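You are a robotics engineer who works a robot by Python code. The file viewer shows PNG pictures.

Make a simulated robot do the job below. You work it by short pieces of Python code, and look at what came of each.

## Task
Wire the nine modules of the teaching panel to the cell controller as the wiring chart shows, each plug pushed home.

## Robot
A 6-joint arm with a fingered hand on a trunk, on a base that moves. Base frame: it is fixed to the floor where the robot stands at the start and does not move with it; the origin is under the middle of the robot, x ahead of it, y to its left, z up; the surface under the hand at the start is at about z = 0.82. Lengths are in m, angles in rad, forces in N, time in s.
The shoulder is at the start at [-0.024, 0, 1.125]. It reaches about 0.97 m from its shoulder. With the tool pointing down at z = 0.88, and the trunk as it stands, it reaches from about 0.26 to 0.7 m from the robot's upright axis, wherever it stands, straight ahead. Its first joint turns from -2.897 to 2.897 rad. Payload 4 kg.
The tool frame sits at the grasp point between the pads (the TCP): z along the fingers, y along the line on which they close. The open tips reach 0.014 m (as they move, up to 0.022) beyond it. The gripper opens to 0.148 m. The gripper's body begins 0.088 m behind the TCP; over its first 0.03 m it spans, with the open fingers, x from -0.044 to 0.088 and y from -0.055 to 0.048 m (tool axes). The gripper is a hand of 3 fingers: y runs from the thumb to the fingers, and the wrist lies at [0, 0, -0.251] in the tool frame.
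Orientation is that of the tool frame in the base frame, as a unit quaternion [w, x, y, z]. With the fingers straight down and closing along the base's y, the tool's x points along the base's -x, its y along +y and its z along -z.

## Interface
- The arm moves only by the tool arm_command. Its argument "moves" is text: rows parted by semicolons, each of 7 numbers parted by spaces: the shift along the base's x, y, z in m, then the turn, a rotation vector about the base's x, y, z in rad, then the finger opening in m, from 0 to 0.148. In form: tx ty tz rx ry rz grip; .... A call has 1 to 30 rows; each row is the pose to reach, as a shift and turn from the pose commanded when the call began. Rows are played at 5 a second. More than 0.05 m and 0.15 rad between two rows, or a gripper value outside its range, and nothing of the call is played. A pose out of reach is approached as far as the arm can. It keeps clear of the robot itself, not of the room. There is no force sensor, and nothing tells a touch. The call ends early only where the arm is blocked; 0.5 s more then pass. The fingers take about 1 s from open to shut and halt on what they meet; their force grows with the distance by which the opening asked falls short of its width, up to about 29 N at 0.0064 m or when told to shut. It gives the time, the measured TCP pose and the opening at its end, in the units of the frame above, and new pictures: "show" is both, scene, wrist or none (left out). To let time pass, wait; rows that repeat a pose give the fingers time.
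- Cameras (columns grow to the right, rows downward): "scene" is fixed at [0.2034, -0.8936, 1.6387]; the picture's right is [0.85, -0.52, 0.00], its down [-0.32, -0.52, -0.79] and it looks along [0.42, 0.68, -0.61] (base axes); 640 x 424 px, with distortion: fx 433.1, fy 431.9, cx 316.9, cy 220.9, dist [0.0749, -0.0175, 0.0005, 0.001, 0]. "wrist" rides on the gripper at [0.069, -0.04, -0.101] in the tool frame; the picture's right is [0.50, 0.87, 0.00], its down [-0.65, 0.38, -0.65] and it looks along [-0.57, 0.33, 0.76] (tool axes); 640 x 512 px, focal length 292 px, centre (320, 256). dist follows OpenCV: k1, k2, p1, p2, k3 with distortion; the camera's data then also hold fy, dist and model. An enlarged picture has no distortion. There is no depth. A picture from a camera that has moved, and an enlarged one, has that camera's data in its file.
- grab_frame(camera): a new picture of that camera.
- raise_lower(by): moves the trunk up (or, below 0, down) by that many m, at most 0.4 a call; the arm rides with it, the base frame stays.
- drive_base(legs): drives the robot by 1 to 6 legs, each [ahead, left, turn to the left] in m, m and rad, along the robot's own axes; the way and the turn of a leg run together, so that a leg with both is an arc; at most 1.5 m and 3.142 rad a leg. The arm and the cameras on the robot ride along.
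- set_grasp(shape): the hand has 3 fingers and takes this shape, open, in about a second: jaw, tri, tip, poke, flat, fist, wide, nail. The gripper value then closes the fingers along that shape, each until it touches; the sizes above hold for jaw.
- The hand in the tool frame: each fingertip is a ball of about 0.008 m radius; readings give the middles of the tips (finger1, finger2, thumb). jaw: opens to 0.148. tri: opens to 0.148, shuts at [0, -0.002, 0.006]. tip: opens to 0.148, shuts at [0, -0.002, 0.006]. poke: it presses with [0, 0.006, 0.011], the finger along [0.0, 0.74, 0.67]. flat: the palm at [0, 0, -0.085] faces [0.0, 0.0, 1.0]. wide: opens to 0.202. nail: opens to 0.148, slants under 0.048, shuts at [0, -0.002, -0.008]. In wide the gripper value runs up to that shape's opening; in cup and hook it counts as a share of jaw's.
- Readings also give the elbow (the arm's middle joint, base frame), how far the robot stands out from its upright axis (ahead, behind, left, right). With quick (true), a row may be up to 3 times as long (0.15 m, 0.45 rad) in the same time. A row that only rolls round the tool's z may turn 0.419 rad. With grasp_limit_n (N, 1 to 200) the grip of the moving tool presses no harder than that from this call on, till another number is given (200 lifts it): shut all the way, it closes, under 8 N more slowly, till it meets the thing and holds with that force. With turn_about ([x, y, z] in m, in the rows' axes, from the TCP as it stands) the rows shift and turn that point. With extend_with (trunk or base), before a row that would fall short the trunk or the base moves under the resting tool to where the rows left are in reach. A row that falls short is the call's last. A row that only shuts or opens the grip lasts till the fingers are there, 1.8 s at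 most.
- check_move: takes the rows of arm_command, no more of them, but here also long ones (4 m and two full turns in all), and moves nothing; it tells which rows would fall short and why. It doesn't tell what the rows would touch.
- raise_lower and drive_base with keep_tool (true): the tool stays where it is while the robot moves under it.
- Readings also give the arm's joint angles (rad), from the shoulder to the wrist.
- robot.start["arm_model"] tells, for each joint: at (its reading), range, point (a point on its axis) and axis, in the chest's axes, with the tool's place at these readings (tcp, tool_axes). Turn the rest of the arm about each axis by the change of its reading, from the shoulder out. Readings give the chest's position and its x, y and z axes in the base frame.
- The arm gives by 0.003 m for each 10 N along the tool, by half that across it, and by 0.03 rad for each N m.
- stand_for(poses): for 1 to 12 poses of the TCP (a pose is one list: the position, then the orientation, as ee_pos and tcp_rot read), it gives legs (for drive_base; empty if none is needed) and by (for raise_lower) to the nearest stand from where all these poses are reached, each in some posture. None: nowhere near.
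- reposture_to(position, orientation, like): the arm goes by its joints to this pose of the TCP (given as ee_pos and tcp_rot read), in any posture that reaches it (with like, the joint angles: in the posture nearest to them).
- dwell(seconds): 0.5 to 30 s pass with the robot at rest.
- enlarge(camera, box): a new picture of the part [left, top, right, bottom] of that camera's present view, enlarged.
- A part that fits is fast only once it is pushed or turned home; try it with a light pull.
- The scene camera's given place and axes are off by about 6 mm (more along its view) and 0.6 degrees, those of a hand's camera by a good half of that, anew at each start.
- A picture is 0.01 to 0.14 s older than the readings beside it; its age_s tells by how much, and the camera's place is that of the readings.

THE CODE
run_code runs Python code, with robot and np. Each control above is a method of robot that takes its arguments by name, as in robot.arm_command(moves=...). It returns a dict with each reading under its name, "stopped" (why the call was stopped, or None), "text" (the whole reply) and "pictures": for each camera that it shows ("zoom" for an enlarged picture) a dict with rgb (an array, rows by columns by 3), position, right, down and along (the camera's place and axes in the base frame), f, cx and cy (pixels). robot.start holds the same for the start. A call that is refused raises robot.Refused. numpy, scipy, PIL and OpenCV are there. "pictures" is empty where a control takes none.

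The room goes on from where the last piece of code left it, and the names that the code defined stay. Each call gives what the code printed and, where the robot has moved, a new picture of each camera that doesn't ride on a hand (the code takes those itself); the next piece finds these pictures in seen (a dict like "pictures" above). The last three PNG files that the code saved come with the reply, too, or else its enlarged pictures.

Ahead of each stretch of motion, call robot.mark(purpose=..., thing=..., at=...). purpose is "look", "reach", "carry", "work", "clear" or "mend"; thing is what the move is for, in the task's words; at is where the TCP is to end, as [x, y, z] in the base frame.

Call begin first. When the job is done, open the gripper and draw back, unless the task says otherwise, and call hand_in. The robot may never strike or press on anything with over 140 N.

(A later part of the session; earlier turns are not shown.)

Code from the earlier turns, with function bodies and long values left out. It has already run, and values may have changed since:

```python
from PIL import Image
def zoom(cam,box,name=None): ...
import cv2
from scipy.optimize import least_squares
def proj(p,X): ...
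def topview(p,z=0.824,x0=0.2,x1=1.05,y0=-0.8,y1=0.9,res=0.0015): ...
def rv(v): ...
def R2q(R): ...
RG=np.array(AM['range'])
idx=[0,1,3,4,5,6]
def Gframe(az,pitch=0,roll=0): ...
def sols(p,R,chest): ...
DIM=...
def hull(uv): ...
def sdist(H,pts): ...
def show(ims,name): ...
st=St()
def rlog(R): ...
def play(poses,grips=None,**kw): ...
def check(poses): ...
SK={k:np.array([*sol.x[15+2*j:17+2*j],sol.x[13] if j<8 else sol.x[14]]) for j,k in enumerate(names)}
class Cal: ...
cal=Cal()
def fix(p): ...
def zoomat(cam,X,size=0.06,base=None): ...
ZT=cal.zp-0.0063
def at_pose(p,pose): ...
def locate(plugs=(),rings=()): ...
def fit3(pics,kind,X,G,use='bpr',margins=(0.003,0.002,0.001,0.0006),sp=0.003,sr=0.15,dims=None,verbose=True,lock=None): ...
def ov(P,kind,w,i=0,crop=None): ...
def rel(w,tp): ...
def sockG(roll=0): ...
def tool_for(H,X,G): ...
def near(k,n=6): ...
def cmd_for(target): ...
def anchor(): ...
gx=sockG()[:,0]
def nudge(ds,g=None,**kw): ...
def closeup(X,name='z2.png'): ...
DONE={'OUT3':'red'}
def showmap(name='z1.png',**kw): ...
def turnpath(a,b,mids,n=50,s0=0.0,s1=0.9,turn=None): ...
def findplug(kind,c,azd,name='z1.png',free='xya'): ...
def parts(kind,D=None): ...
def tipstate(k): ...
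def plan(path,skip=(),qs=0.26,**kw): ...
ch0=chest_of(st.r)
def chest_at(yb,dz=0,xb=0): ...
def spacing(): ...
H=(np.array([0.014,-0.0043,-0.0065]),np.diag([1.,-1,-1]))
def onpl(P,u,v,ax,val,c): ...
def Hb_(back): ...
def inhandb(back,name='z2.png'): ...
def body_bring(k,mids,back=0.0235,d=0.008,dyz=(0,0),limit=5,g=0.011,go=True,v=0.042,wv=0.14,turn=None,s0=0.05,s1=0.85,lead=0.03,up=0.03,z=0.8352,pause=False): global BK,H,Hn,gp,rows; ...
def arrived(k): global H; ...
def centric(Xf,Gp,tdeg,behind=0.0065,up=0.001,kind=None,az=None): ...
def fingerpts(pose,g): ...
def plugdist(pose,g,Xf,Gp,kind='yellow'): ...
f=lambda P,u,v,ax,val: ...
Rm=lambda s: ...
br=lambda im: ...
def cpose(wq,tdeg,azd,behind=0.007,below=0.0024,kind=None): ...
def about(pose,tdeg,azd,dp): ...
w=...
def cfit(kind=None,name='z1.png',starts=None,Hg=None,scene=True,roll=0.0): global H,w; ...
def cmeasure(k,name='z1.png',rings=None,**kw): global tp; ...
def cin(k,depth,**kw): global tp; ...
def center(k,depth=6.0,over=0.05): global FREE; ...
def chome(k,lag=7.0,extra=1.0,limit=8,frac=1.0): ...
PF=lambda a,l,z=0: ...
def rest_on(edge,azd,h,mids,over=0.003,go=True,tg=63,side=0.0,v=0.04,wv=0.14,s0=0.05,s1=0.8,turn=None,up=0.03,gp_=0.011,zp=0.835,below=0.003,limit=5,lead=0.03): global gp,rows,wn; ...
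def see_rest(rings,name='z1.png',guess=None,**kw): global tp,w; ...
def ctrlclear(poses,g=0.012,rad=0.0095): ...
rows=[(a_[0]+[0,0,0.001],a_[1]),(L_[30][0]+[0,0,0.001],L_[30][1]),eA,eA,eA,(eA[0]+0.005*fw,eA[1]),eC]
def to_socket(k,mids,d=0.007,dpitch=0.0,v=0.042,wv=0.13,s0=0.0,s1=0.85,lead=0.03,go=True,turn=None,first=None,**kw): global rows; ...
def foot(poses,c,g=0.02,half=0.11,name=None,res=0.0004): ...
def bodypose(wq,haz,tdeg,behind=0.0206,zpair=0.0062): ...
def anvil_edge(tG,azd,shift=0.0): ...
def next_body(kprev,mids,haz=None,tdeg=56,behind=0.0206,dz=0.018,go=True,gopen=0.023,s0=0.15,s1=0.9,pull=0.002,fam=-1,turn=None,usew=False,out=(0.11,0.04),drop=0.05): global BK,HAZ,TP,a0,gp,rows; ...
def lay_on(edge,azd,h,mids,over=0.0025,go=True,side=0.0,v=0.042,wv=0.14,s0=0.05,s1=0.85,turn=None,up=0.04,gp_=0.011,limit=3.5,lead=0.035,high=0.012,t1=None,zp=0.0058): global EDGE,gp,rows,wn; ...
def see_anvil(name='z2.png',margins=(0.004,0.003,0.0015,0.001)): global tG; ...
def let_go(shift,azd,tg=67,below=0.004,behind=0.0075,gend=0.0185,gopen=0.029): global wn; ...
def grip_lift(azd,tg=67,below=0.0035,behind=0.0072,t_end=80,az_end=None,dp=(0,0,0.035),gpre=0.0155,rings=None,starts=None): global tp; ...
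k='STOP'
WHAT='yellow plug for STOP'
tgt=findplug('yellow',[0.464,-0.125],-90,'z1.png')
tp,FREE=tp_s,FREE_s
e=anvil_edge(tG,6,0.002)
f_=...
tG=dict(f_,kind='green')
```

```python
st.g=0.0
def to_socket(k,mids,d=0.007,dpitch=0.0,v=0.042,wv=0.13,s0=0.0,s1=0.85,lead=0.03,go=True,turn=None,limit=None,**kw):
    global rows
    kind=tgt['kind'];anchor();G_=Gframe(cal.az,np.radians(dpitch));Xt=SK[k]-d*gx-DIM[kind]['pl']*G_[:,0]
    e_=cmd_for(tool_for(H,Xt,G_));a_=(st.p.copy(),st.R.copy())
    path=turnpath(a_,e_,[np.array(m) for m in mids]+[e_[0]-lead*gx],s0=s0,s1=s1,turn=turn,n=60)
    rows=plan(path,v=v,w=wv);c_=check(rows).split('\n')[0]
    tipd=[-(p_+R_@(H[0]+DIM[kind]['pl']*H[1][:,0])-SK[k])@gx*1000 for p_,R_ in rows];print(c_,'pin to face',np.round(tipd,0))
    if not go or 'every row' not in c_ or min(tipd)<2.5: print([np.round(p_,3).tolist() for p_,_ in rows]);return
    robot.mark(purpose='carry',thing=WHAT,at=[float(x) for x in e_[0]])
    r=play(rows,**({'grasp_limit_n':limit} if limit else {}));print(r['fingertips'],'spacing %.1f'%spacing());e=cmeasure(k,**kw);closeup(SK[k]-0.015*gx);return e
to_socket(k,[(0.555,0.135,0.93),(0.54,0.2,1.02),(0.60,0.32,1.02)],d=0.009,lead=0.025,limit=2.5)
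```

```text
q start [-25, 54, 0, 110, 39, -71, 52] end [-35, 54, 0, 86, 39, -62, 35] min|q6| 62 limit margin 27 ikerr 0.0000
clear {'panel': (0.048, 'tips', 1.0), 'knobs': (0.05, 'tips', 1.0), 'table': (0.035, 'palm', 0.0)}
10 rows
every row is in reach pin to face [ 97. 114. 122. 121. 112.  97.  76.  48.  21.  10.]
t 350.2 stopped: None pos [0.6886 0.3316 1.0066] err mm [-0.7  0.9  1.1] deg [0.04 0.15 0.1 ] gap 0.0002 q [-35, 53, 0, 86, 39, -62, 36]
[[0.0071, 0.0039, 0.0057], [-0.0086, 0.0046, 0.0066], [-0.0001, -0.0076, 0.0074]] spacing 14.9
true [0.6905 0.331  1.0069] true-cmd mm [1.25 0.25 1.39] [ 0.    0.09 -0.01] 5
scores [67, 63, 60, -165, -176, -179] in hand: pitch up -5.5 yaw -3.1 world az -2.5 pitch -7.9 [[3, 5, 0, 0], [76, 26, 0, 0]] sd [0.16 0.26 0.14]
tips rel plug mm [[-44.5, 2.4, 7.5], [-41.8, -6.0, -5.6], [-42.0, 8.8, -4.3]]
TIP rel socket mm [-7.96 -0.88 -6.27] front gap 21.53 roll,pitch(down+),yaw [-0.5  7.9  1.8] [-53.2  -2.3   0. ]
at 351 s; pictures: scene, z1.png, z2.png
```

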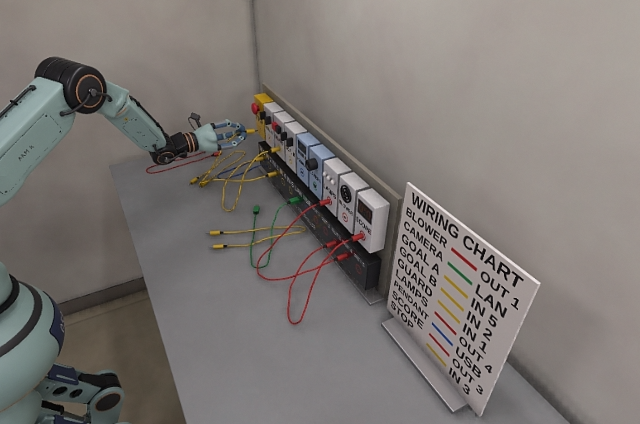

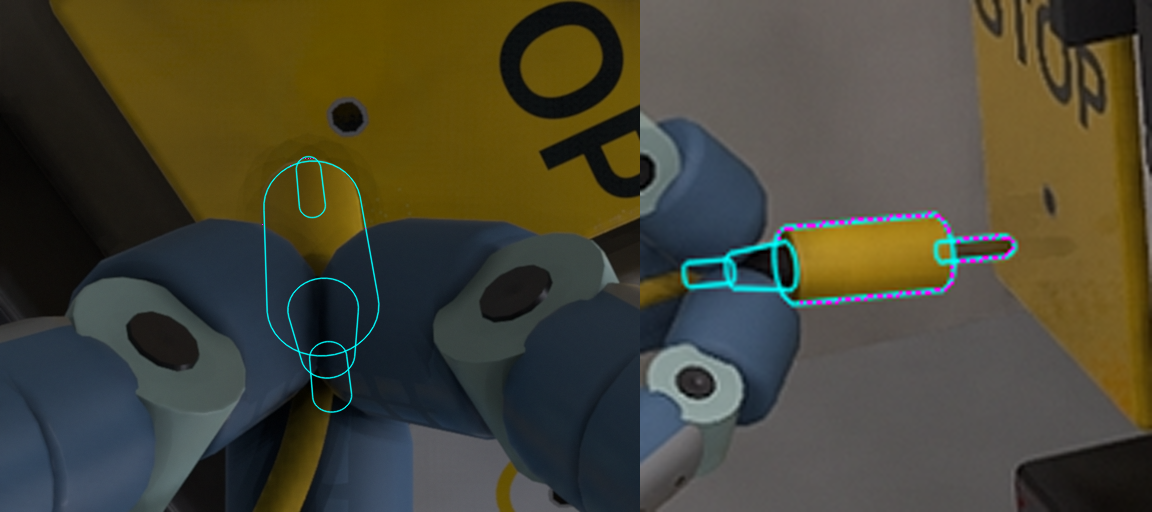

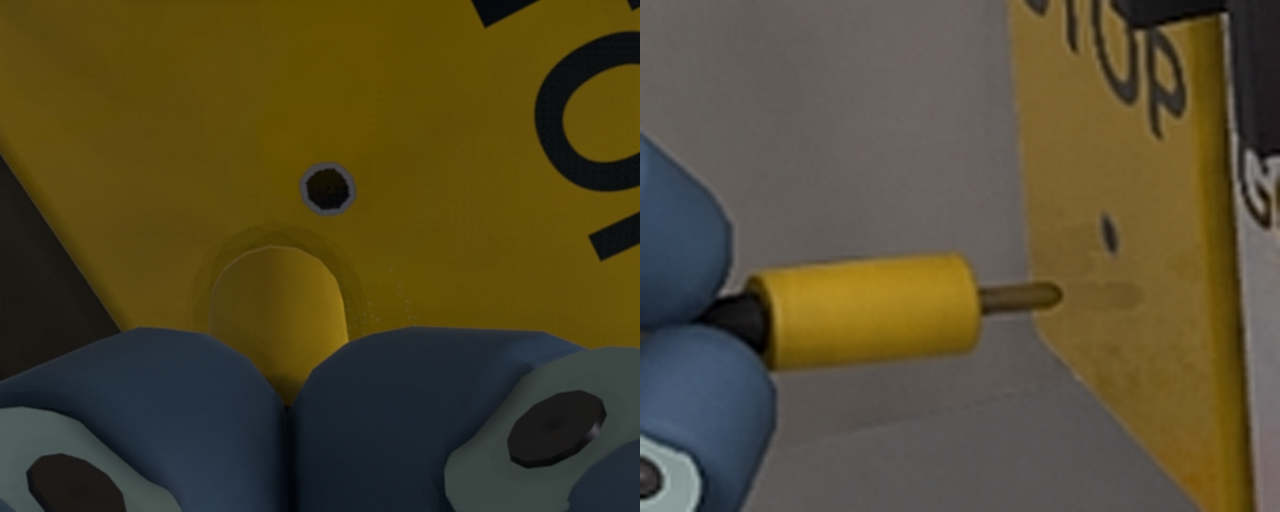

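```python
def gradfit(kind,X,G,k=None,name='z1.png',lockroll=True,use_scene=True):
    """refine the body outline in the wrist picture from brightness edges"""
    from scipy.ndimage import gaussian_filter,map_coordinates
    Pw=at_pose(zoomat('wrist',X-0.006*G[:,0],0.04),tp);Ps=fix(zoomat('scene',X));rgb=Pw['rgb'].astype(float);g_=gaussian_filter(np.log(rgb[...,0]+rgb[...,1]+10),1.2)
    blue=cv2.dilate((rgb[...,2]>rgb[...,0]*0.9).astype(np.uint8),np.ones((13,13)))>0
    fs=fit3([Ps],kind,X,G,use='bp',margins=(0.001,0.0006),verbose=False,lock=[0,1,2,3,4,5]);Es=fs['E'][0];x=np.zeros(5);B=parts(kind)
    get=lambda x:(X+G@x[:3],G@rv([0,x[3],x[4]]))
    for rng in(14,8,4):
        X_,G_=get(x);hl=hull(proj(Pw,X_+B[0]@G_.T));pts=[]
        c=hl.mean(0)
        for i in range(len(hl)):
            a_,b_=hl[i],hl[(i+1)%len(hl)];ln=np.linalg.norm(b_-a_)
            for s_ in np.arange(0.5,ln/4)*4/ln if ln>2 else []:
                q=a_+(b_-a_)*s_;n_=np.array([b_[1]-a_[1],a_[0]-b_[0]])/ln;n_*=np.sign(n_@(q-c));t_=np.arange(-rng,rng+0.1,0.5);S=q+t_[:,None]*n_
                if S.min()<2 or S[:,0].max()>637 or S[:,1].max()>509 or blue[S[:,1].astype(int),S[:,0].astype(int)].any(): continue
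                v=map_coordinates(g_,[S[:,1]-0.5,S[:,0]-0.5],order=1);d_=np.abs(np.gradient(v));j=d_.argmax()
                if 0<j<len(t_)-1 and d_[j]>0.004: pts.append(S[j])
        pts=np.array(pts)
        def f(x):
            X_,G_=get(x);r=[sdist(hull(proj(Pw,X_+B[0]@G_.T)),pts)/(Pw['f']/((X_-Pw['position'])@Pw['along']))*1000]
            for q_,ee in zip(B,Es):
                if len(ee): r.append(sdist(hull(proj(Ps,X_+q_@G_.T)),ee)/(Ps['f']/((X_-Ps['position'])@Ps['along']))*1000)
            return np.concatenate(r+[x/np.r_[[0.003]*3,0.1,0.1]*0.3])
        s=least_squares(f,x,loss='cauchy',f_scale=0.15,x_scale=np.r_[[0.001]*3,0.04,0.04]);x=s.x
    X_,G_=get(x);im=Pw['rgb'].astype(float);im=np.clip((im-im.min())*255/np.percentile(im,99.5),0,255).astype(np.uint8).copy()
    cv2.polylines(im,[hull(proj(Pw,X_+B[0]@G_.T)).astype(np.int32)],True,(0,255,255),1)
    for q in pts: cv2.circle(im,tuple(q.astype(int)),1,(255,0,255),-1)
    if k: cv2.drawMarker(im,tuple(proj(Pw,SK[k]).astype(int)),(255,0,0),cv2.MARKER_CROSS,30,1);cv2.drawMarker(im,tuple(proj(Pw,X_+DIM[kind]['pl']*G_[:,0]).astype(int)),(0,255,0),cv2.MARKER_CROSS,12,1)
    f_=dict(X=X_,G=G_,E=[Es],a=np.arctan2(G_[1,0],G_[0,0]),p=np.arcsin(G_[2,0]));show([im,ov(Ps,kind,f_,0,80)],name);print('change mm',np.round(x[:3]*1000,2),'deg',np.round(np.degrees(x[3:]),1),len(pts),'res %.2f'%np.median(np.abs(s.fun)));return f_
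w=gradfit('yellow',w['X'],w['G'],k);H=rel(w,tp);print(tipstate(k),np.degrees([w['a'],w['p']]))
```

```text
change mm [ 0.14  0.39 -0.16] deg [0.2 0.4] 62 res 0.06
(array([-7.8634, -0.3925, -6.4898]), array([-53.0754,  -2.0919,  -0.0495])) [-2.0953 -8.1014]
at 351 s; pictures: z1.png
```

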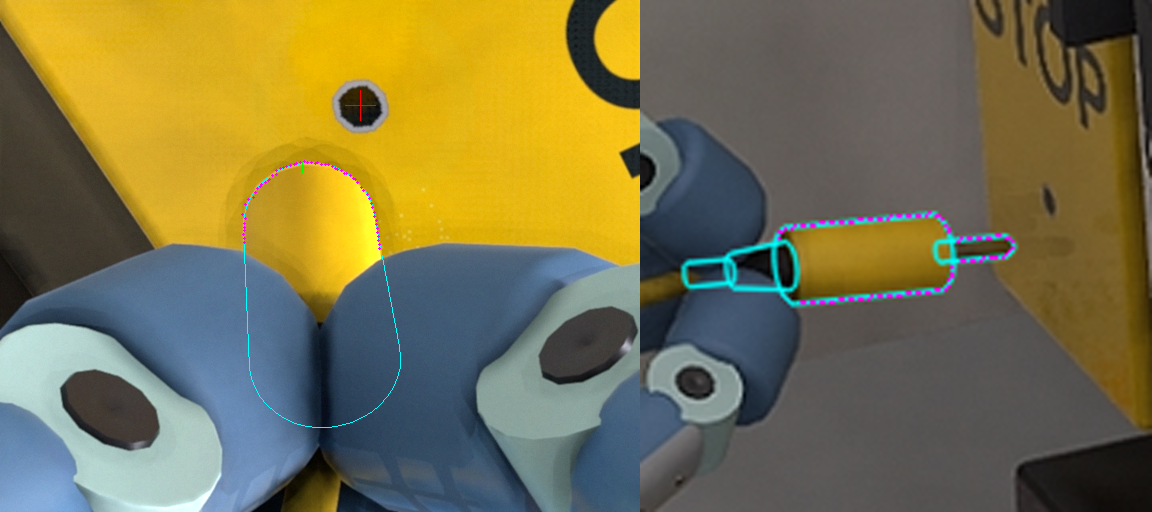

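```python
def aim(k,d=0.0035,pitch=0.0,yaw=0.0,n=2):
    kind=tgt['kind'];G0=sockG();dG=rlog(Gframe(cal.az+np.radians(yaw),np.radians(pitch))@(Gframe(w['a'],w['p']) if 'r' in DIM[kind] else w['G']).T)
    tip0=w['X']+DIM[kind]['pl']*w['G'][:,0];tip1=SK[k]-d*gx;n=max(n,int(np.ceil(np.linalg.norm(dG)/0.1)));out=[];anchor()
    for s_ in np.linspace(0,1,n+1)[1:]:
        G_=rv(dG*s_)@w['G'];out.append(cmd_for(tool_for(H,tip0+(tip1-tip0)*s_-DIM[kind]['pl']*G_[:,0],G_)))
    r=play(out);print(r['fingertips'])
aim(k,pitch=-1,yaw=0.5)
tp=locate([],near(k,8));cfit(Hg=H,name=None,starts=[(-5,-3)]);w=gradfit('yellow',w['X'],w['G'],k);H=rel(w,tp);anchor();print(tipstate(k),np.degrees([w['a'],w['p']]))
```

```text
t 351.4 stopped: None pos [0.6936 0.3338 1.0043] err mm [0.3 1.2 0.1] deg [-0.02 -0.12 -0.02] gap 0.0002 q [-35, 59, 0, 82, 37, -70, 36]
[[0.0071, 0.0039, 0.0057], [-0.0086, 0.0046, 0.0066], [-0.0001, -0.0076, 0.0074]]
true [0.6942 0.3331 1.005 ] true-cmd mm [0.91 0.46 0.78] [-0.06 -0.17 -0.01] 3
scores [72, 20] in hand: pitch up -5.7 yaw -2.8 world az -3.8 pitch -0.8 [[5, 3, 0, 0], [77, 29, 0, 0]] sd [0.14 0.25 0.14]
tips rel plug mm [[-44.8, 2.6, 7.5], [-42.2, -5.9, -5.5], [-42.2, 9.0, -4.3]]
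change mm [ 0.03  0.37 -0.2 ] deg [0.3 0.8] 45 res 0.09
(array([-3.6645,  0.4621, -0.6277]), array([-49.3448,  -0.5535,   0.2482])) [-2.9743 -1.0982]
at 352 s; pictures: scene, z1.png
```

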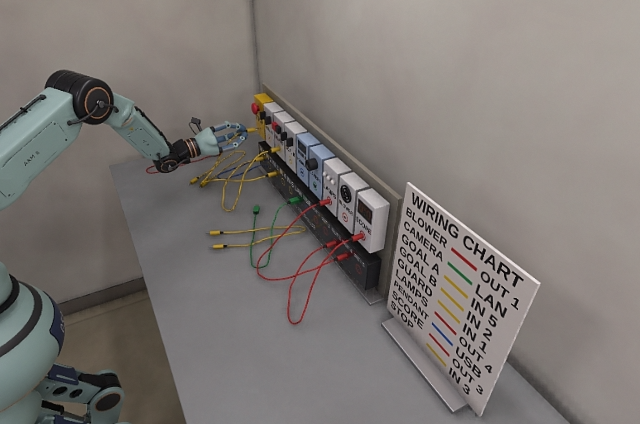

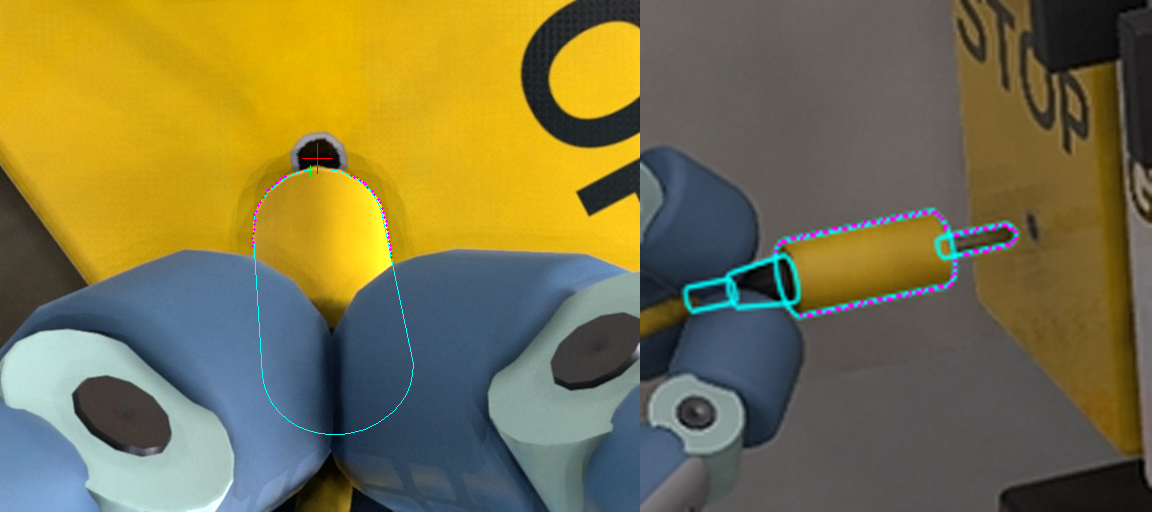

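```python
FREE=(tp[0]-st.p)@gx*1000
robot.mark(purpose='work',thing=WHAT+': push into STOP',at=[float(x) for x in SK[k]-0.04*gx])
r=nudge([[1.5,-0.55,0.75],[3.5,-0.55,0.75],[6.5,-0.4,0.6],[10.5,-0.2,0.4],[15.0,-0.2,0.3]]);print(r['fingertips'])
def cin2(k,depths=(2,6,10)):
    global tp,w,H
    kind=tgt['kind'];tp=locate([],near(k,8));G=sockG();Ps=fix(zoomat('scene',SK[k]-0.02*gx));best=[]
    for d_ in depths:
        f_=fit3([Ps],kind,SK[k]-(DIM[kind]['pl']-d_*0.001)*gx,G,use='b',margins=(0.004,0.003,0.002,0.001,0.0006),verbose=False,lock=[1,5],sp=0.004);ee=f_['E'][0][0]
        sc=Ps['f']/((f_['X']-Ps['position'])@Ps['along']);best.append((np.sum(np.exp(-(sdist(hull(proj(Ps,f_['X']+parts(kind)[0]@f_['G'].T)),ee)/sc/0.0002)**2/2)) if len(ee) else 0,f_))
    best.sort(key=lambda o:-o[0]);f_=best[0][1];print([round(b[0]) for b in best],'scene only: front gap %.2f'%(-(f_['X']-SK[k])@gx*1000))
    w=gradfit(kind,f_['X'],f_['G'],k);H=rel(w,tp);print('tips rel plug mm',[np.round(w['G'].T@(tp[0]+tp[1]@np.array(t_)-w['X'])*1000,1).tolist() for t_ in st.r['fingertips']])
    print('lag %.1f'%(FREE-(tp[0]-st.p)@gx*1000),tipstate(k),'front gap %.2f'%(-(w['X']-SK[k])@gx*1000));closeup(SK[k]-0.015*gx)
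cin2(k)
```

```text
t 352.9 stopped: None pos [0.7056 0.3307 1.0037] err mm [-2.7 -0.6 -0.8] deg [-0.02 -0.12 -0.02] gap 0.0002 q [-34, 59, 0, 79, 37, -69, 35]
[[0.0071, 0.0039, 0.0057], [-0.0084, 0.0047, 0.0059], [0.0003, -0.0084, 0.0064]]
true [0.7069 0.3307 1.0051] true-cmd mm [-1.37 -0.63  0.63] [-0.09 -0.15 -0.07] 4
[66, 66, 65] scene only: front gap 5.57
change mm [ 0.07 -0.2   0.14] deg [-0.4 -0.2] 65 res 0.06
tips rel plug mm [[-43.6, 0.7, 9.0], [-42.1, -7.8, -3.9], [-42.6, 7.9, -3.1]]
lag 2.2 (array([ 8.1989, -0.2365,  0.5376]), array([-37.4865,  -0.1125,  -0.6111])) front gap 5.50
at 353 s; pictures: scene, z1.png, z2.png
```

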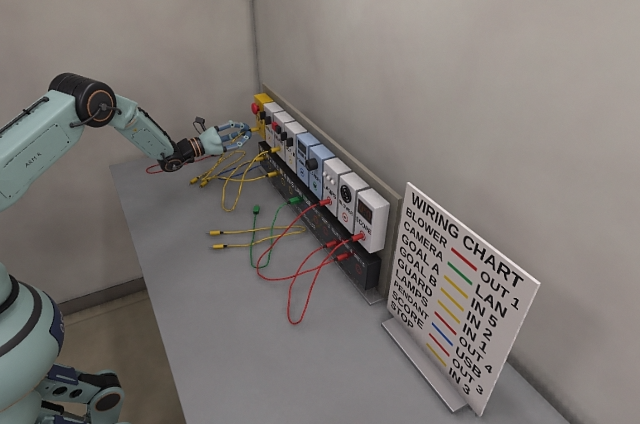

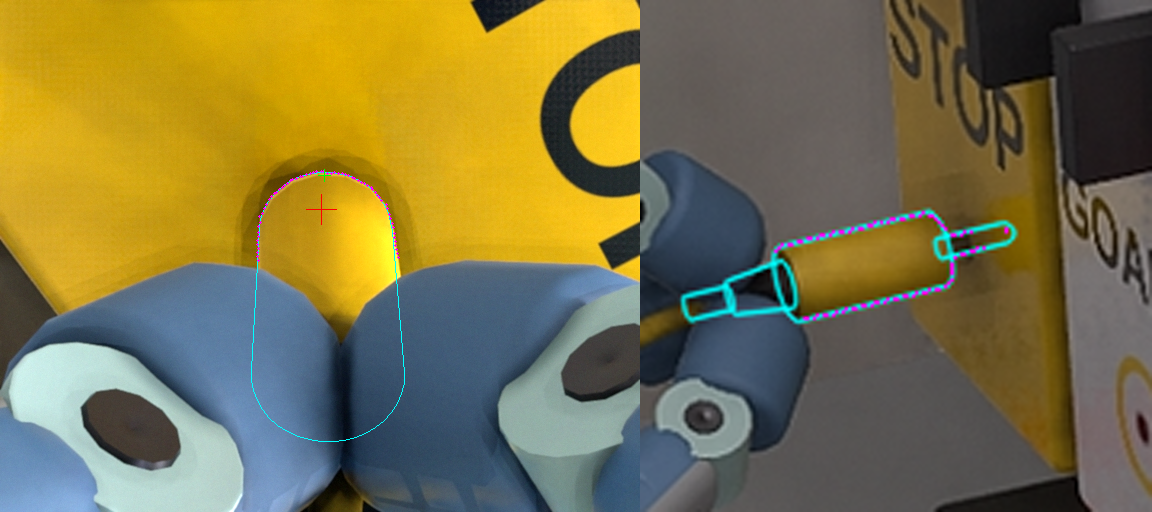

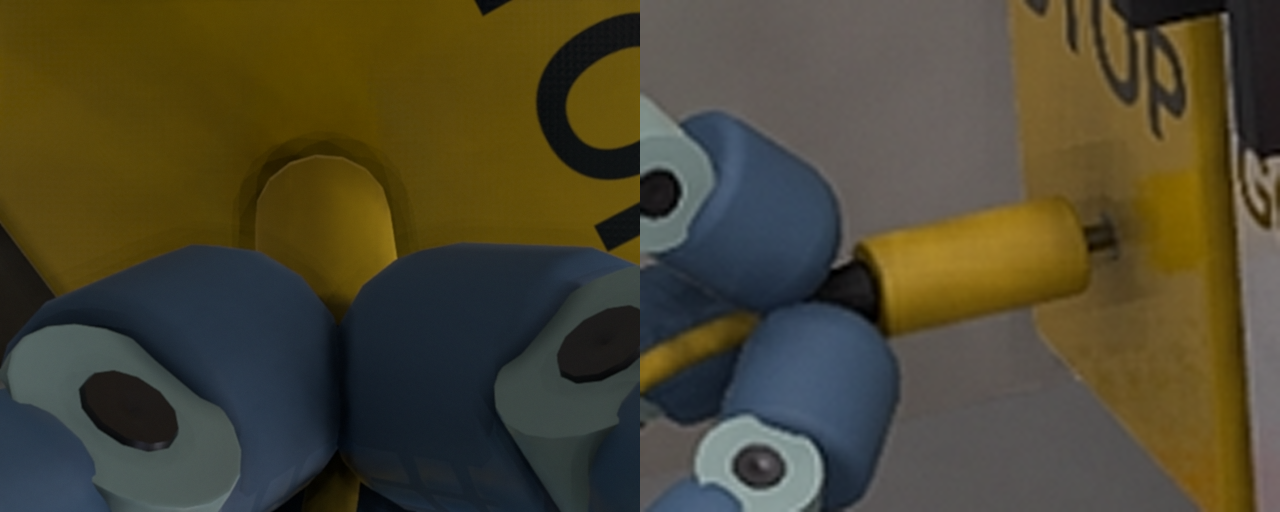

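```python
r=nudge([[4.5,0.1,0.3],[9.0,-0.8,0.3],[12.5,-2.0,0.3]],grasp_limit_n=5);print(r['fingertips']);cin2(k,(10,13.7))
```

```text
t 353.7 stopped: None pos [0.7117 0.331  1.0044] err mm [-8.9  2.6 -0.4] deg [-0.04 -0.2  -0.  ] gap 0.0002 q [-34, 60, 0, 78, 37, -67, 35]
[[0.0071, 0.0039, 0.0057], [-0.0084, 0.0047, 0.0059], [0.0003, -0.0084, 0.0064]]
true [0.7139 0.3305 1.006 ] true-cmd mm [-6.69  2.13  1.16] [-0.12 -0.14  0.01] 4
[55, 52] scene only: front gap -4.83
change mm [-1.54 -0.56  0.19] deg [ 0.  -0.2] 48 res 0.12
tips rel plug mm [[-45.7, 1.4, 8.0], [-43.7, -7.1, -4.8], [-44.2, 8.6, -4.0]]
lag 7.7 (array([16.9906, -0.6087,  0.1228]), array([-28.7056,  -0.451 ,   0.6943])) front gap -3.29
at 354 s; pictures: scene, z1.png, z2.png
```

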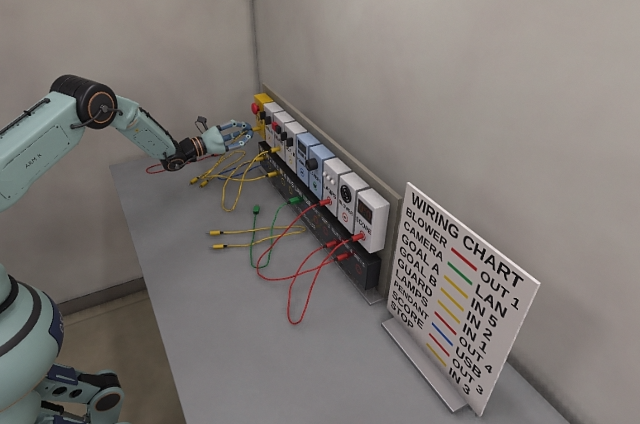

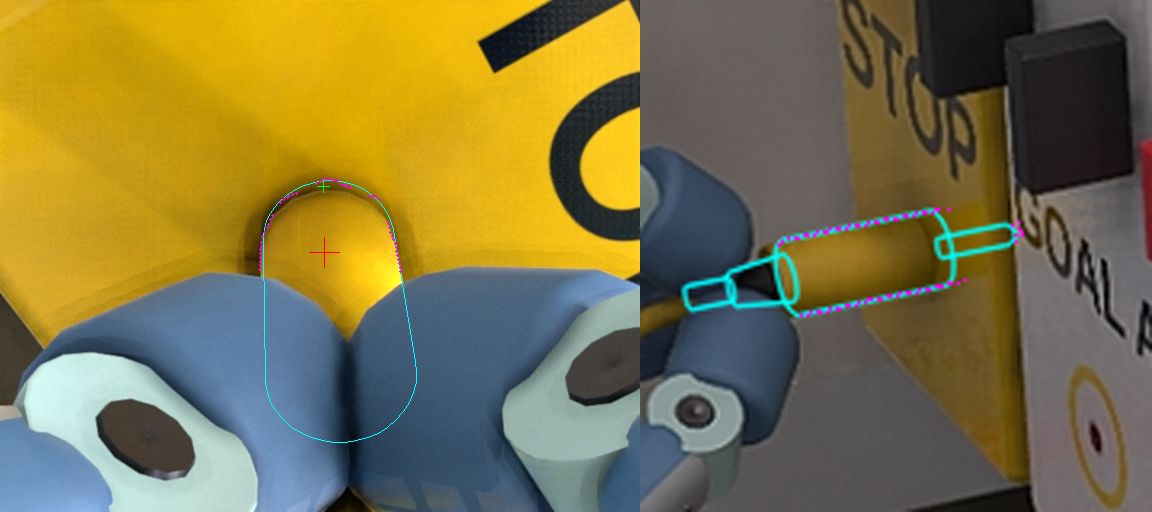

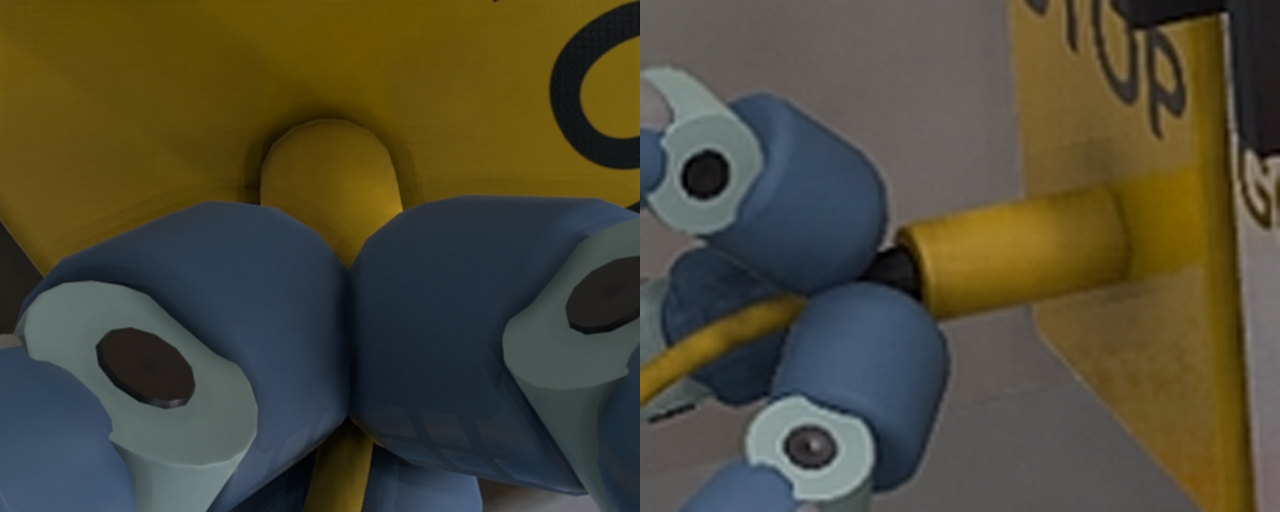

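```python
DONE['STOP']='yellow';kprev='STOP';tp_s,FREE_s=tp,FREE
im,g=showmap('z1.png',x0=0.27,x1=0.92,y0=-0.15,y1=0.70)
p=zoom('scene',[135,125,295,231]);Image.fromarray(br(cv2.resize(p['rgb'],None,fx=2,fy=2,interpolation=cv2.INTER_CUBIC))).save('z2.png')
p=robot.grab_frame(camera='wrist')['pictures']['wrist'];Image.fromarray(br(p['rgb'])).save('z3.png')
```

```text
at 354 s; pictures: z1.png, z2.png, z3.png
```

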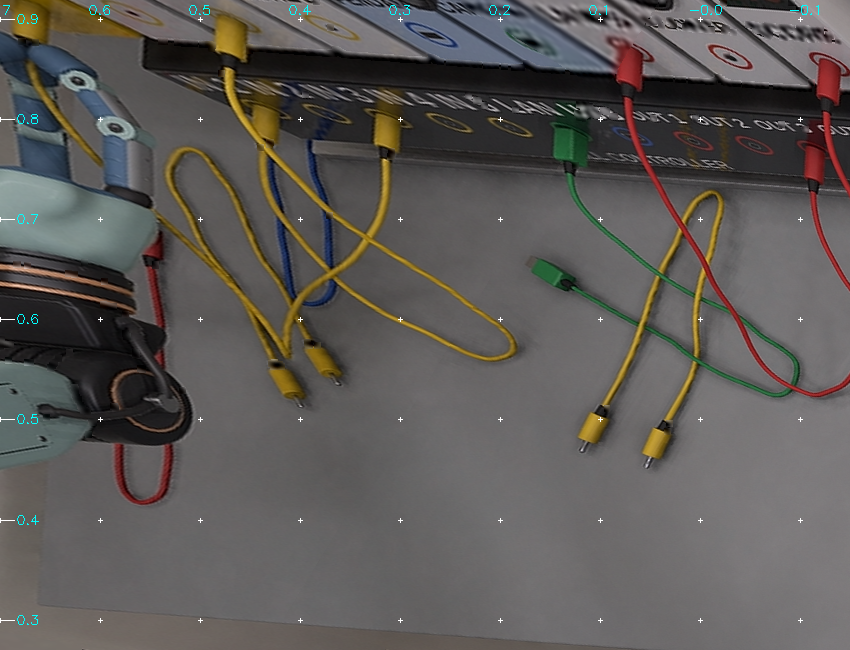

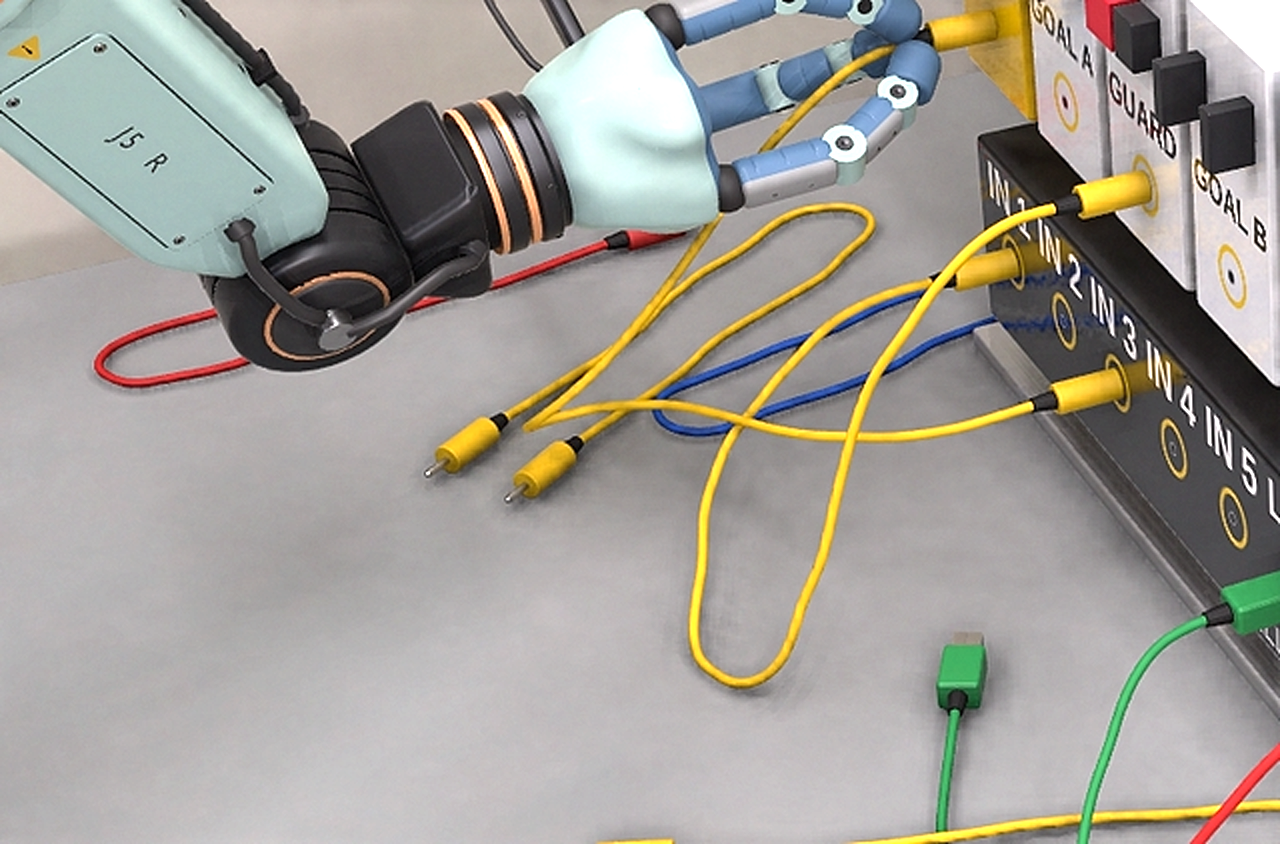

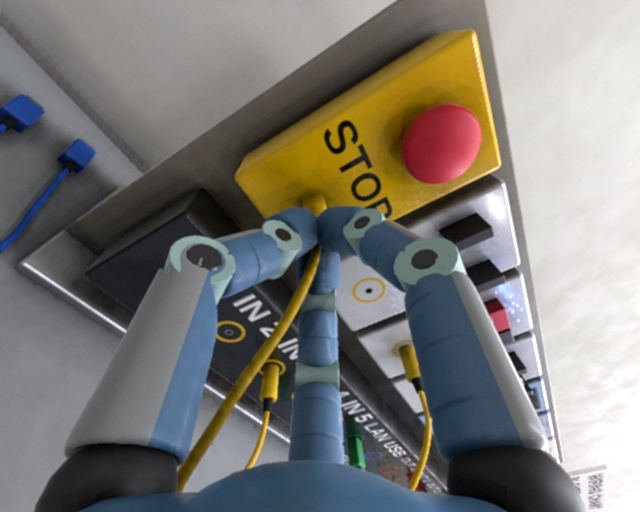

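```python
p=zoom('wrist',[0,80,120,176]);Pb=at_pose(p,tp);Image.fromarray(br(cv2.resize(p['rgb'],None,fx=2,fy=2,interpolation=cv2.INTER_CUBIC))).save('z1.png')
p=zoom('wrist',[0,60,260,268]);Pb2=at_pose(p,tp)
im,g_=topview(Pb2,ZT+0.004,0.72,0.96,0.33,0.53,0.0003);im=br(im).copy();x1,y1,res=g_
for x in np.arange(0.74,0.96,0.02):
    cv2.putText(im,'%.2f'%x,(2,int((x1-x)/res)+4),0,0.45,(0,255,255),1)
    for y in np.arange(0.34,0.53,0.02): cv2.drawMarker(im,(int((y1-y)/res),int((x1-x)/res)),(255,255,255),cv2.MARKER_CROSS,5,1)
for y in np.arange(0.34,0.53,0.02): cv2.putText(im,'%.2f'%y,(int((y1-y)/res)-15,14),0,0.45,(0,255,255),1)
Image.fromarray(im).save('z2.png')
a_=fix(zoomat('scene',SK['PENDANT']));b_=fix(zoomat('scene',SK['USB']));show([br(a_['rgb']),br(b_['rgb'])],'z3.png')
```

```text
at 354 s; pictures: z1.png, z2.png, z3.png
```

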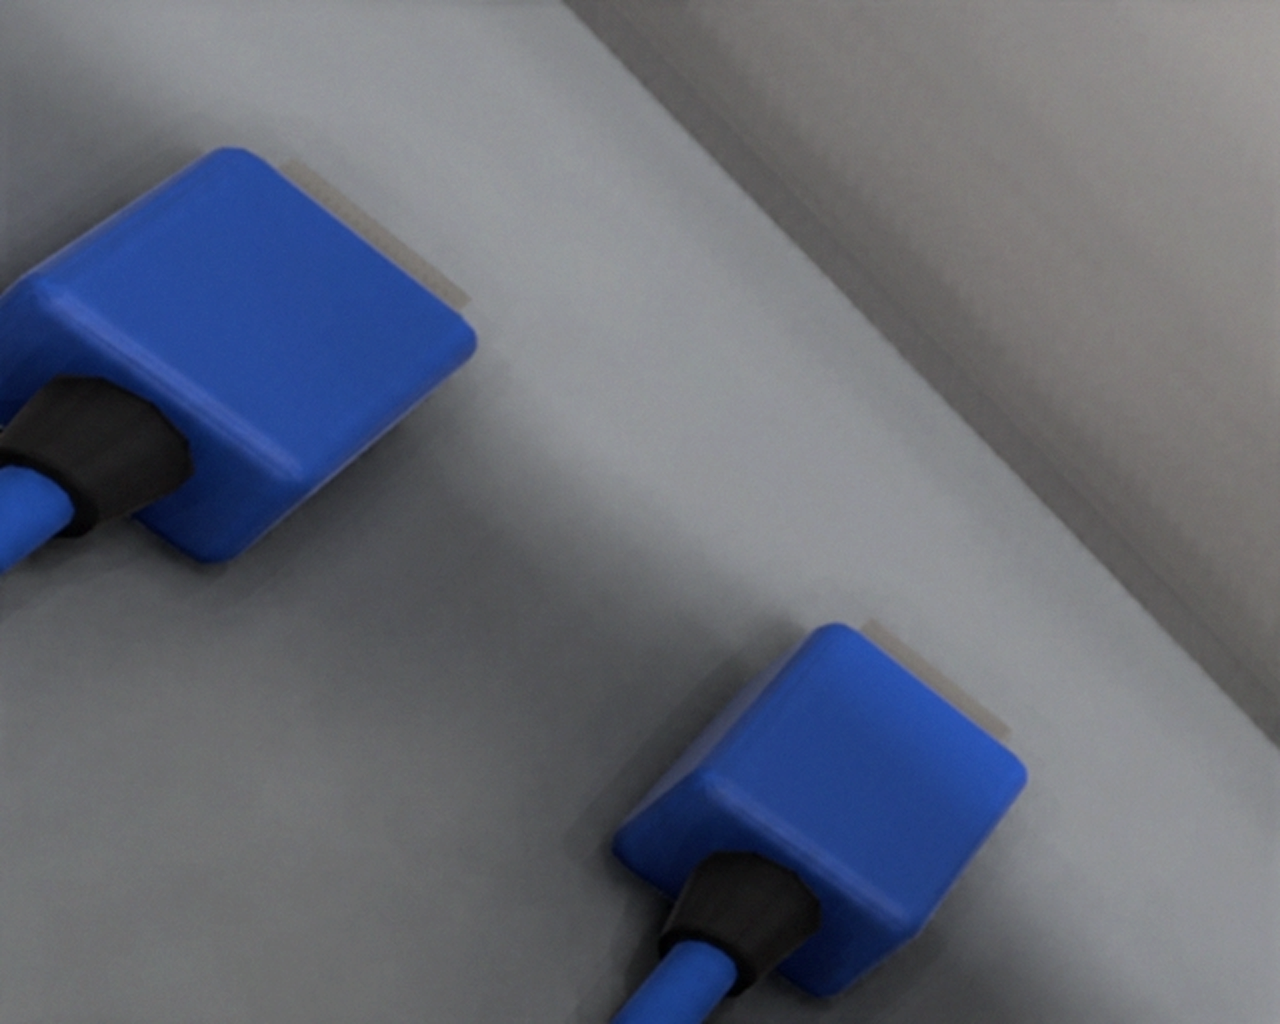

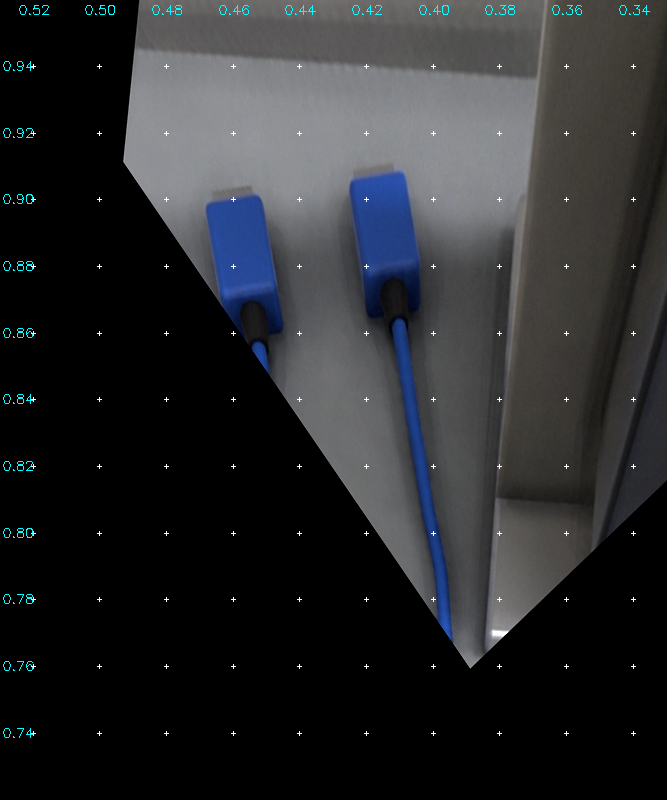

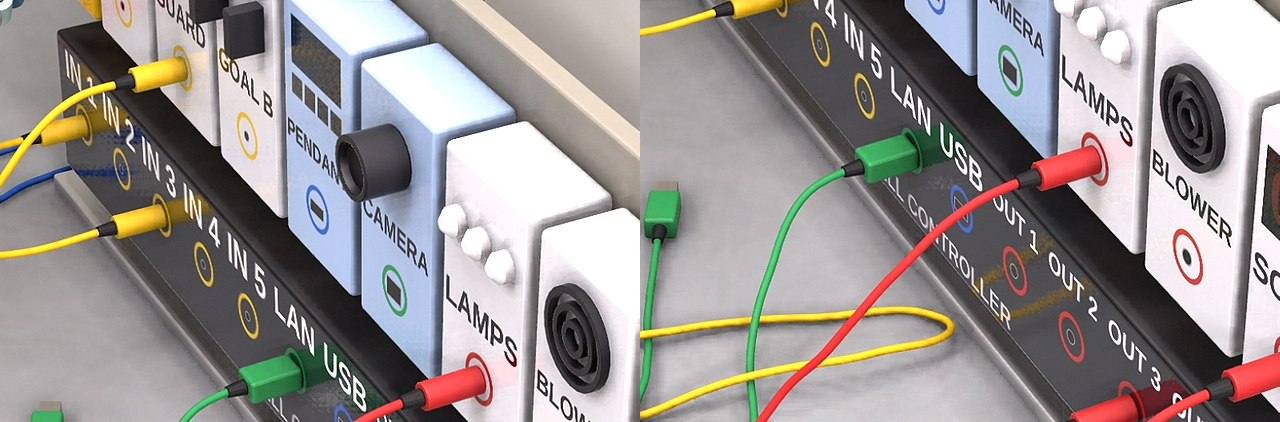

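```python
DIM['blue'].update(L=0.028,w=0.0165,h=0.013)
BL=[]
for c_,a_ in(((0.872,0.455),8),((0.876,0.414),5)):
    az=np.radians(a_);X=np.r_[c_,ZT+0.0065]+0.014*Gframe(az)[:,0]
    f_=fit3([Pb],'blue',X,Gframe(az),use='br',margins=(0.004,0.002,0.001,0.0006),lock=[2,3,4],dims=['L','w','h']);BL.append(dict(f_,kind='blue'))
show([br(ov(Pb,'blue',b,0)) for b in BL],'z1.png')
Y3L=findplug('yellow',[0.535,0.412],-150,'z2.png');Y3R=findplug('yellow',[0.555,0.375],-140,'z3.png')
Y2L=findplug('yellow',[0.49,0.108],158,'z3.png');Y2R=findplug('yellow',[0.475,0.043],160,'z3.png')
print(np.round(np.degrees(RG)).T)
```

```text
blue front [0.887  0.4576 0.8274] az 9.4 pitch 0.0 roll -0.0 res 0.05 [[80, 0, 8, 0]] sd mm [1.29 0.09 0.01] deg [0.  0.  0.2] {'L': np.float64(0.02465), 'w': np.float64(0.01693), 'h': np.float64(0.01289)}
blue front [0.8946 0.4164 0.8274] az 10.1 pitch 0.0 roll 0.0 res 0.06 [[46, 0, 0, 0]] sd mm [0.99 0.12 0.01] deg [0.  0.  0.6] {'L': np.float64(0.02498), 'w': np.float64(0.01683), 'h': np.float64(0.01321)}
yellow front [0.5244 0.4054 0.8273] az -148.6 pitch -0.0 roll -0.0 res 0.08 [[72, 0, 11, 0]] sd mm [0.15 0.14 0.01] deg [0.  0.  0.4] {}
yellow front [0.5465 0.3689 0.8273] az -146.4 pitch -0.0 roll -0.0 res 0.08 [[71, 0, 9, 0]] sd mm [0.17 0.15 0.01] deg [0.  0.  0.4] {}
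yellow front [0.4799 0.1133 0.8273] az 153.0 pitch -0.0 roll 0.0 res 0.09 [[92, 0, 23, 0]] sd mm [0.09 0.15 0.01] deg [0.  0.  0.4] {}
yellow front [0.4641 0.0493 0.8273] az 155.6 pitch -0.0 roll -0.0 res 0.13 [[96, 0, 26, 0]] sd mm [0.09 0.14 0.01] deg [0.  0.  0.4] {}
[[-164.  -84.    0.    2. -164. -115. -172.]
 [ 164.  118.    0.  147.  164.  115.  172.]]
at 354 s; pictures: z1.png, z2.png, z3.png
```

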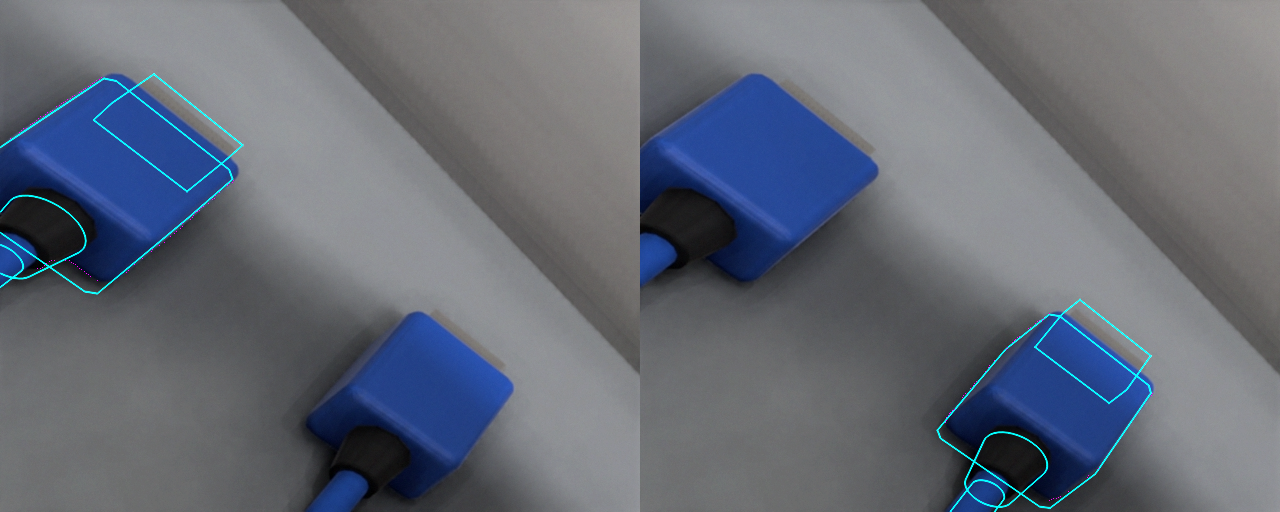

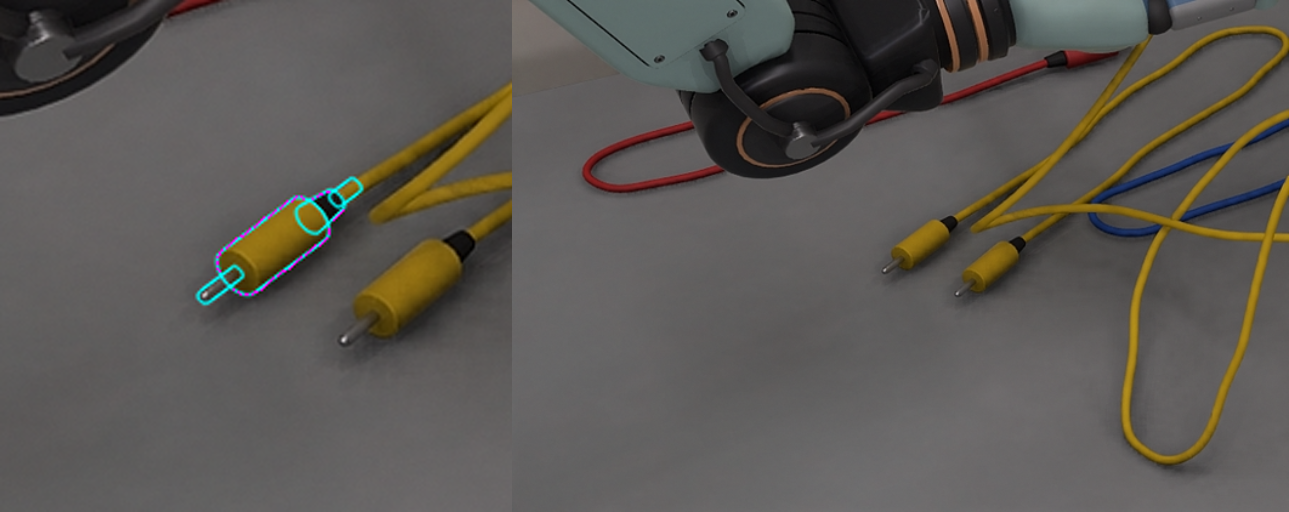

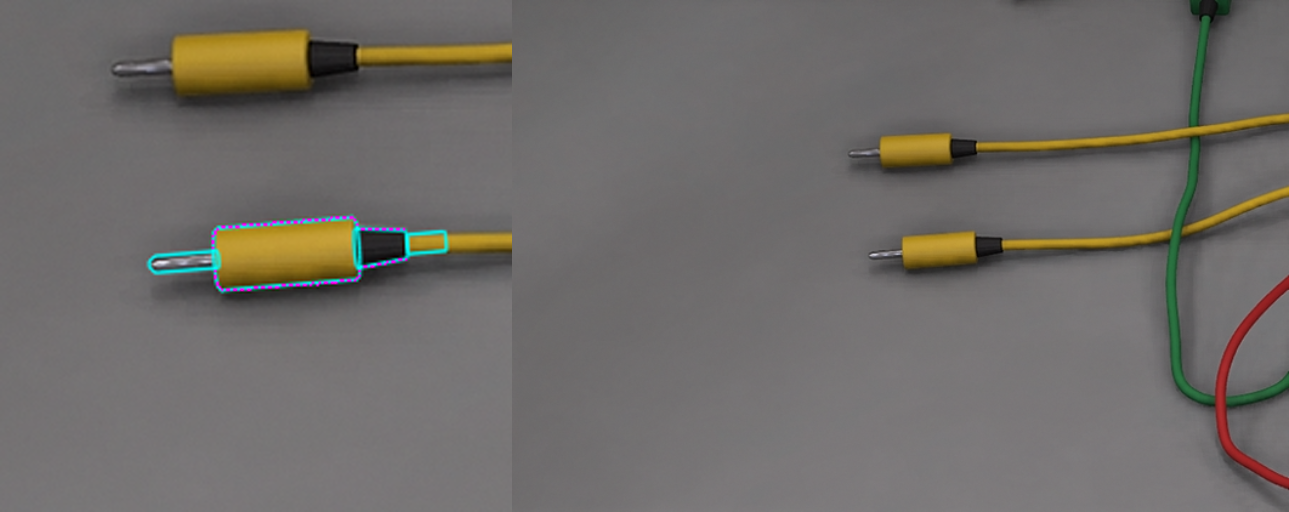

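```python
def qs_(pose,yb=0,xb=0,fam=-1):
    S=[q for q in sols(*pose,chest_at(yb,0,xb)) if q[5]*fam>0 and np.all(q[idx]>RG[idx,0]) and np.all(q[idx]<RG[idx,1])]
    return [np.round(np.degrees(q)).astype(int).tolist() for q in S]
R3a=dict(X=np.array([0.693,0.55,0.8272]),a=0.0);R3b=dict(X=np.array([0.693,0.592,0.8272]),a=0.0)
for nm,t_,azs in(('Y3L',Y3L,(-148,-138,-128)),('Y3R',Y3R,(-146,-126)),('Y2L',Y2L,(153,143,133)),('Y2R',Y2R,(155,135)),('blueL',BL[0],(0,-10)),('R3a',R3a,(0,)),('R3b',R3b,(0,))):
    for yb in(0,0.1,0.2,0.25):
        print(nm,yb,[(a_,qs_(bodypose(t_,a_,50),yb)) for a_ in azs])
```

```text
Y3L 0 [(-148, []), (-138, []), (-128, [])]
Y3L 0.1 [(-148, []), (-138, []), (-128, [])]
Y3L 0.2 [(-148, []), (-138, []), (-128, [])]
Y3L 0.25 [(-148, []), (-138, []), (-128, [])]
Y3R 0 [(-146, []), (-126, [])]
Y3R 0.1 [(-146, []), (-126, [])]
Y3R 0.2 [(-146, []), (-126, [])]
Y3R 0.25 [(-146, []), (-126, [])]
Y2L 0 [(153, [[-1, 75, 0, 37, -158, -105, 85]]), (143, [[1, 70, 0, 48, -153, -98, 89]]), (133, [[3, 66, 0, 57, -148, -90, 91]])]
Y2L 0.1 [(153, [[7, 77, 0, 33, -163, -110, 79]]), (143, [[9, 73, 0, 43, -158, -103, 83]]), (133, [[12, 69, 0, 52, -152, -96, 87]])]
Y2L 0.2 [(153, []), (143, []), (133, [[19, 76, 0, 36, -156, -106, 84]])]
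Y2L 0.25 [(153, []), (143, []), (133, [])]
Y2R 0 [(155, [[3, 72, 0, 44, -163, -104, 78]]), (135, [[8, 65, 0, 59, -152, -92, 86]])]
Y2R 0.1 [(155, []), (135, [[16, 70, 0, 50, -157, -99, 82]])]
Y2R 0.2 [(155, []), (135, [[24, 82, 0, 24, -160, -115, 80]])]
Y2R 0.25 [(155, []), (135, [])]
blueL 0 [(0, []), (-10, [])]
blueL 0.1 [(0, []), (-10, [])]
blueL 0.2 [(0, []), (-10, [])]
blueL 0.25 [(0, []), (-10, [])]
R3a 0 [(0, [])]
R3a 0.1 [(0, [[-41, 73, 0, 47, 106, -35, -24]])]
R3a 0.2 [(0, [[-34, 62, 0, 71, 81, -29, 1]])]
R3a 0.25 [(0, [[-30, 58, 0, 79, 68, -27, 11]])]
R3b 0 [(0, [])]
R3b 0.1 [(0, [[-43, 83, 0, 26, 119, -41, -39]])]
R3b 0.2 [(0, [[-37, 65, 0, 63, 91, -31, -9]])]
R3b 0.25 [(0, [[-33, 61, 0, 72, 79, -28, 2]])]
at 354 s; pictures: none, as the robot has not moved
```

```python
pl=lambda ps_:[float(x) for x in ps_[0]]+[float(x) for x in R2q(ps_[1])]
BLt=dict(X=np.array([0.889,0.458,0.8273]),a=np.radians(9.4))
tests={'blue56':[bodypose(BLt,-5,56)],'blue64':[bodypose(BLt,-5,64,zpair=0.01)],'blue64+10':[bodypose(BLt,8,64,zpair=0.01)],'Y3Lfwd':[bodypose(Y3L,-130,48)],'Y3Rfwd':[bodypose(Y3R,-128,48)],'R3a':[bodypose(R3a,0,54)]}
for nm,ps_ in tests.items():
    r_=robot.stand_for(poses=[pl(p_) for p_ in ps_]);print(nm,r_['text'][:400])
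print(ch0,st.r['stands out'])
p=robot.grab_frame(camera='scene')['pictures']['scene'];p=zoom('scene',[0,150,260,424]);Image.fromarray(br(p['rgb'])).save('z1.png')
```

```text
blue56 legs: [[0.225, 0.15, 0.0]]
by: -0.1
blue64 legs: [[0.225, 0.15, 0.0]]
by: -0.1
blue64+10 legs: [[0.15, 0.225, 0.0]]
by: 0.0
Y3Lfwd legs: [[0.225, 0.225, 0.0]]
by: -0.1
Y3Rfwd legs: [[0.225, 0.225, 0.0]]
by: -0.1
R3a legs: [[0.15, 0.15, 0.0]]
by: 0.0
(array([-0.0564, -0.0002,  1.1291]), array([[ 0.9914,  0.    ,  0.1306],
       [ 0.    ,  1.    ,  0.0001],
       [-0.1306, -0.0001,  0.9914]])) [0.731, 0.279, 0.429, 0.26]
at 354 s; pictures: scene, z1.png
```

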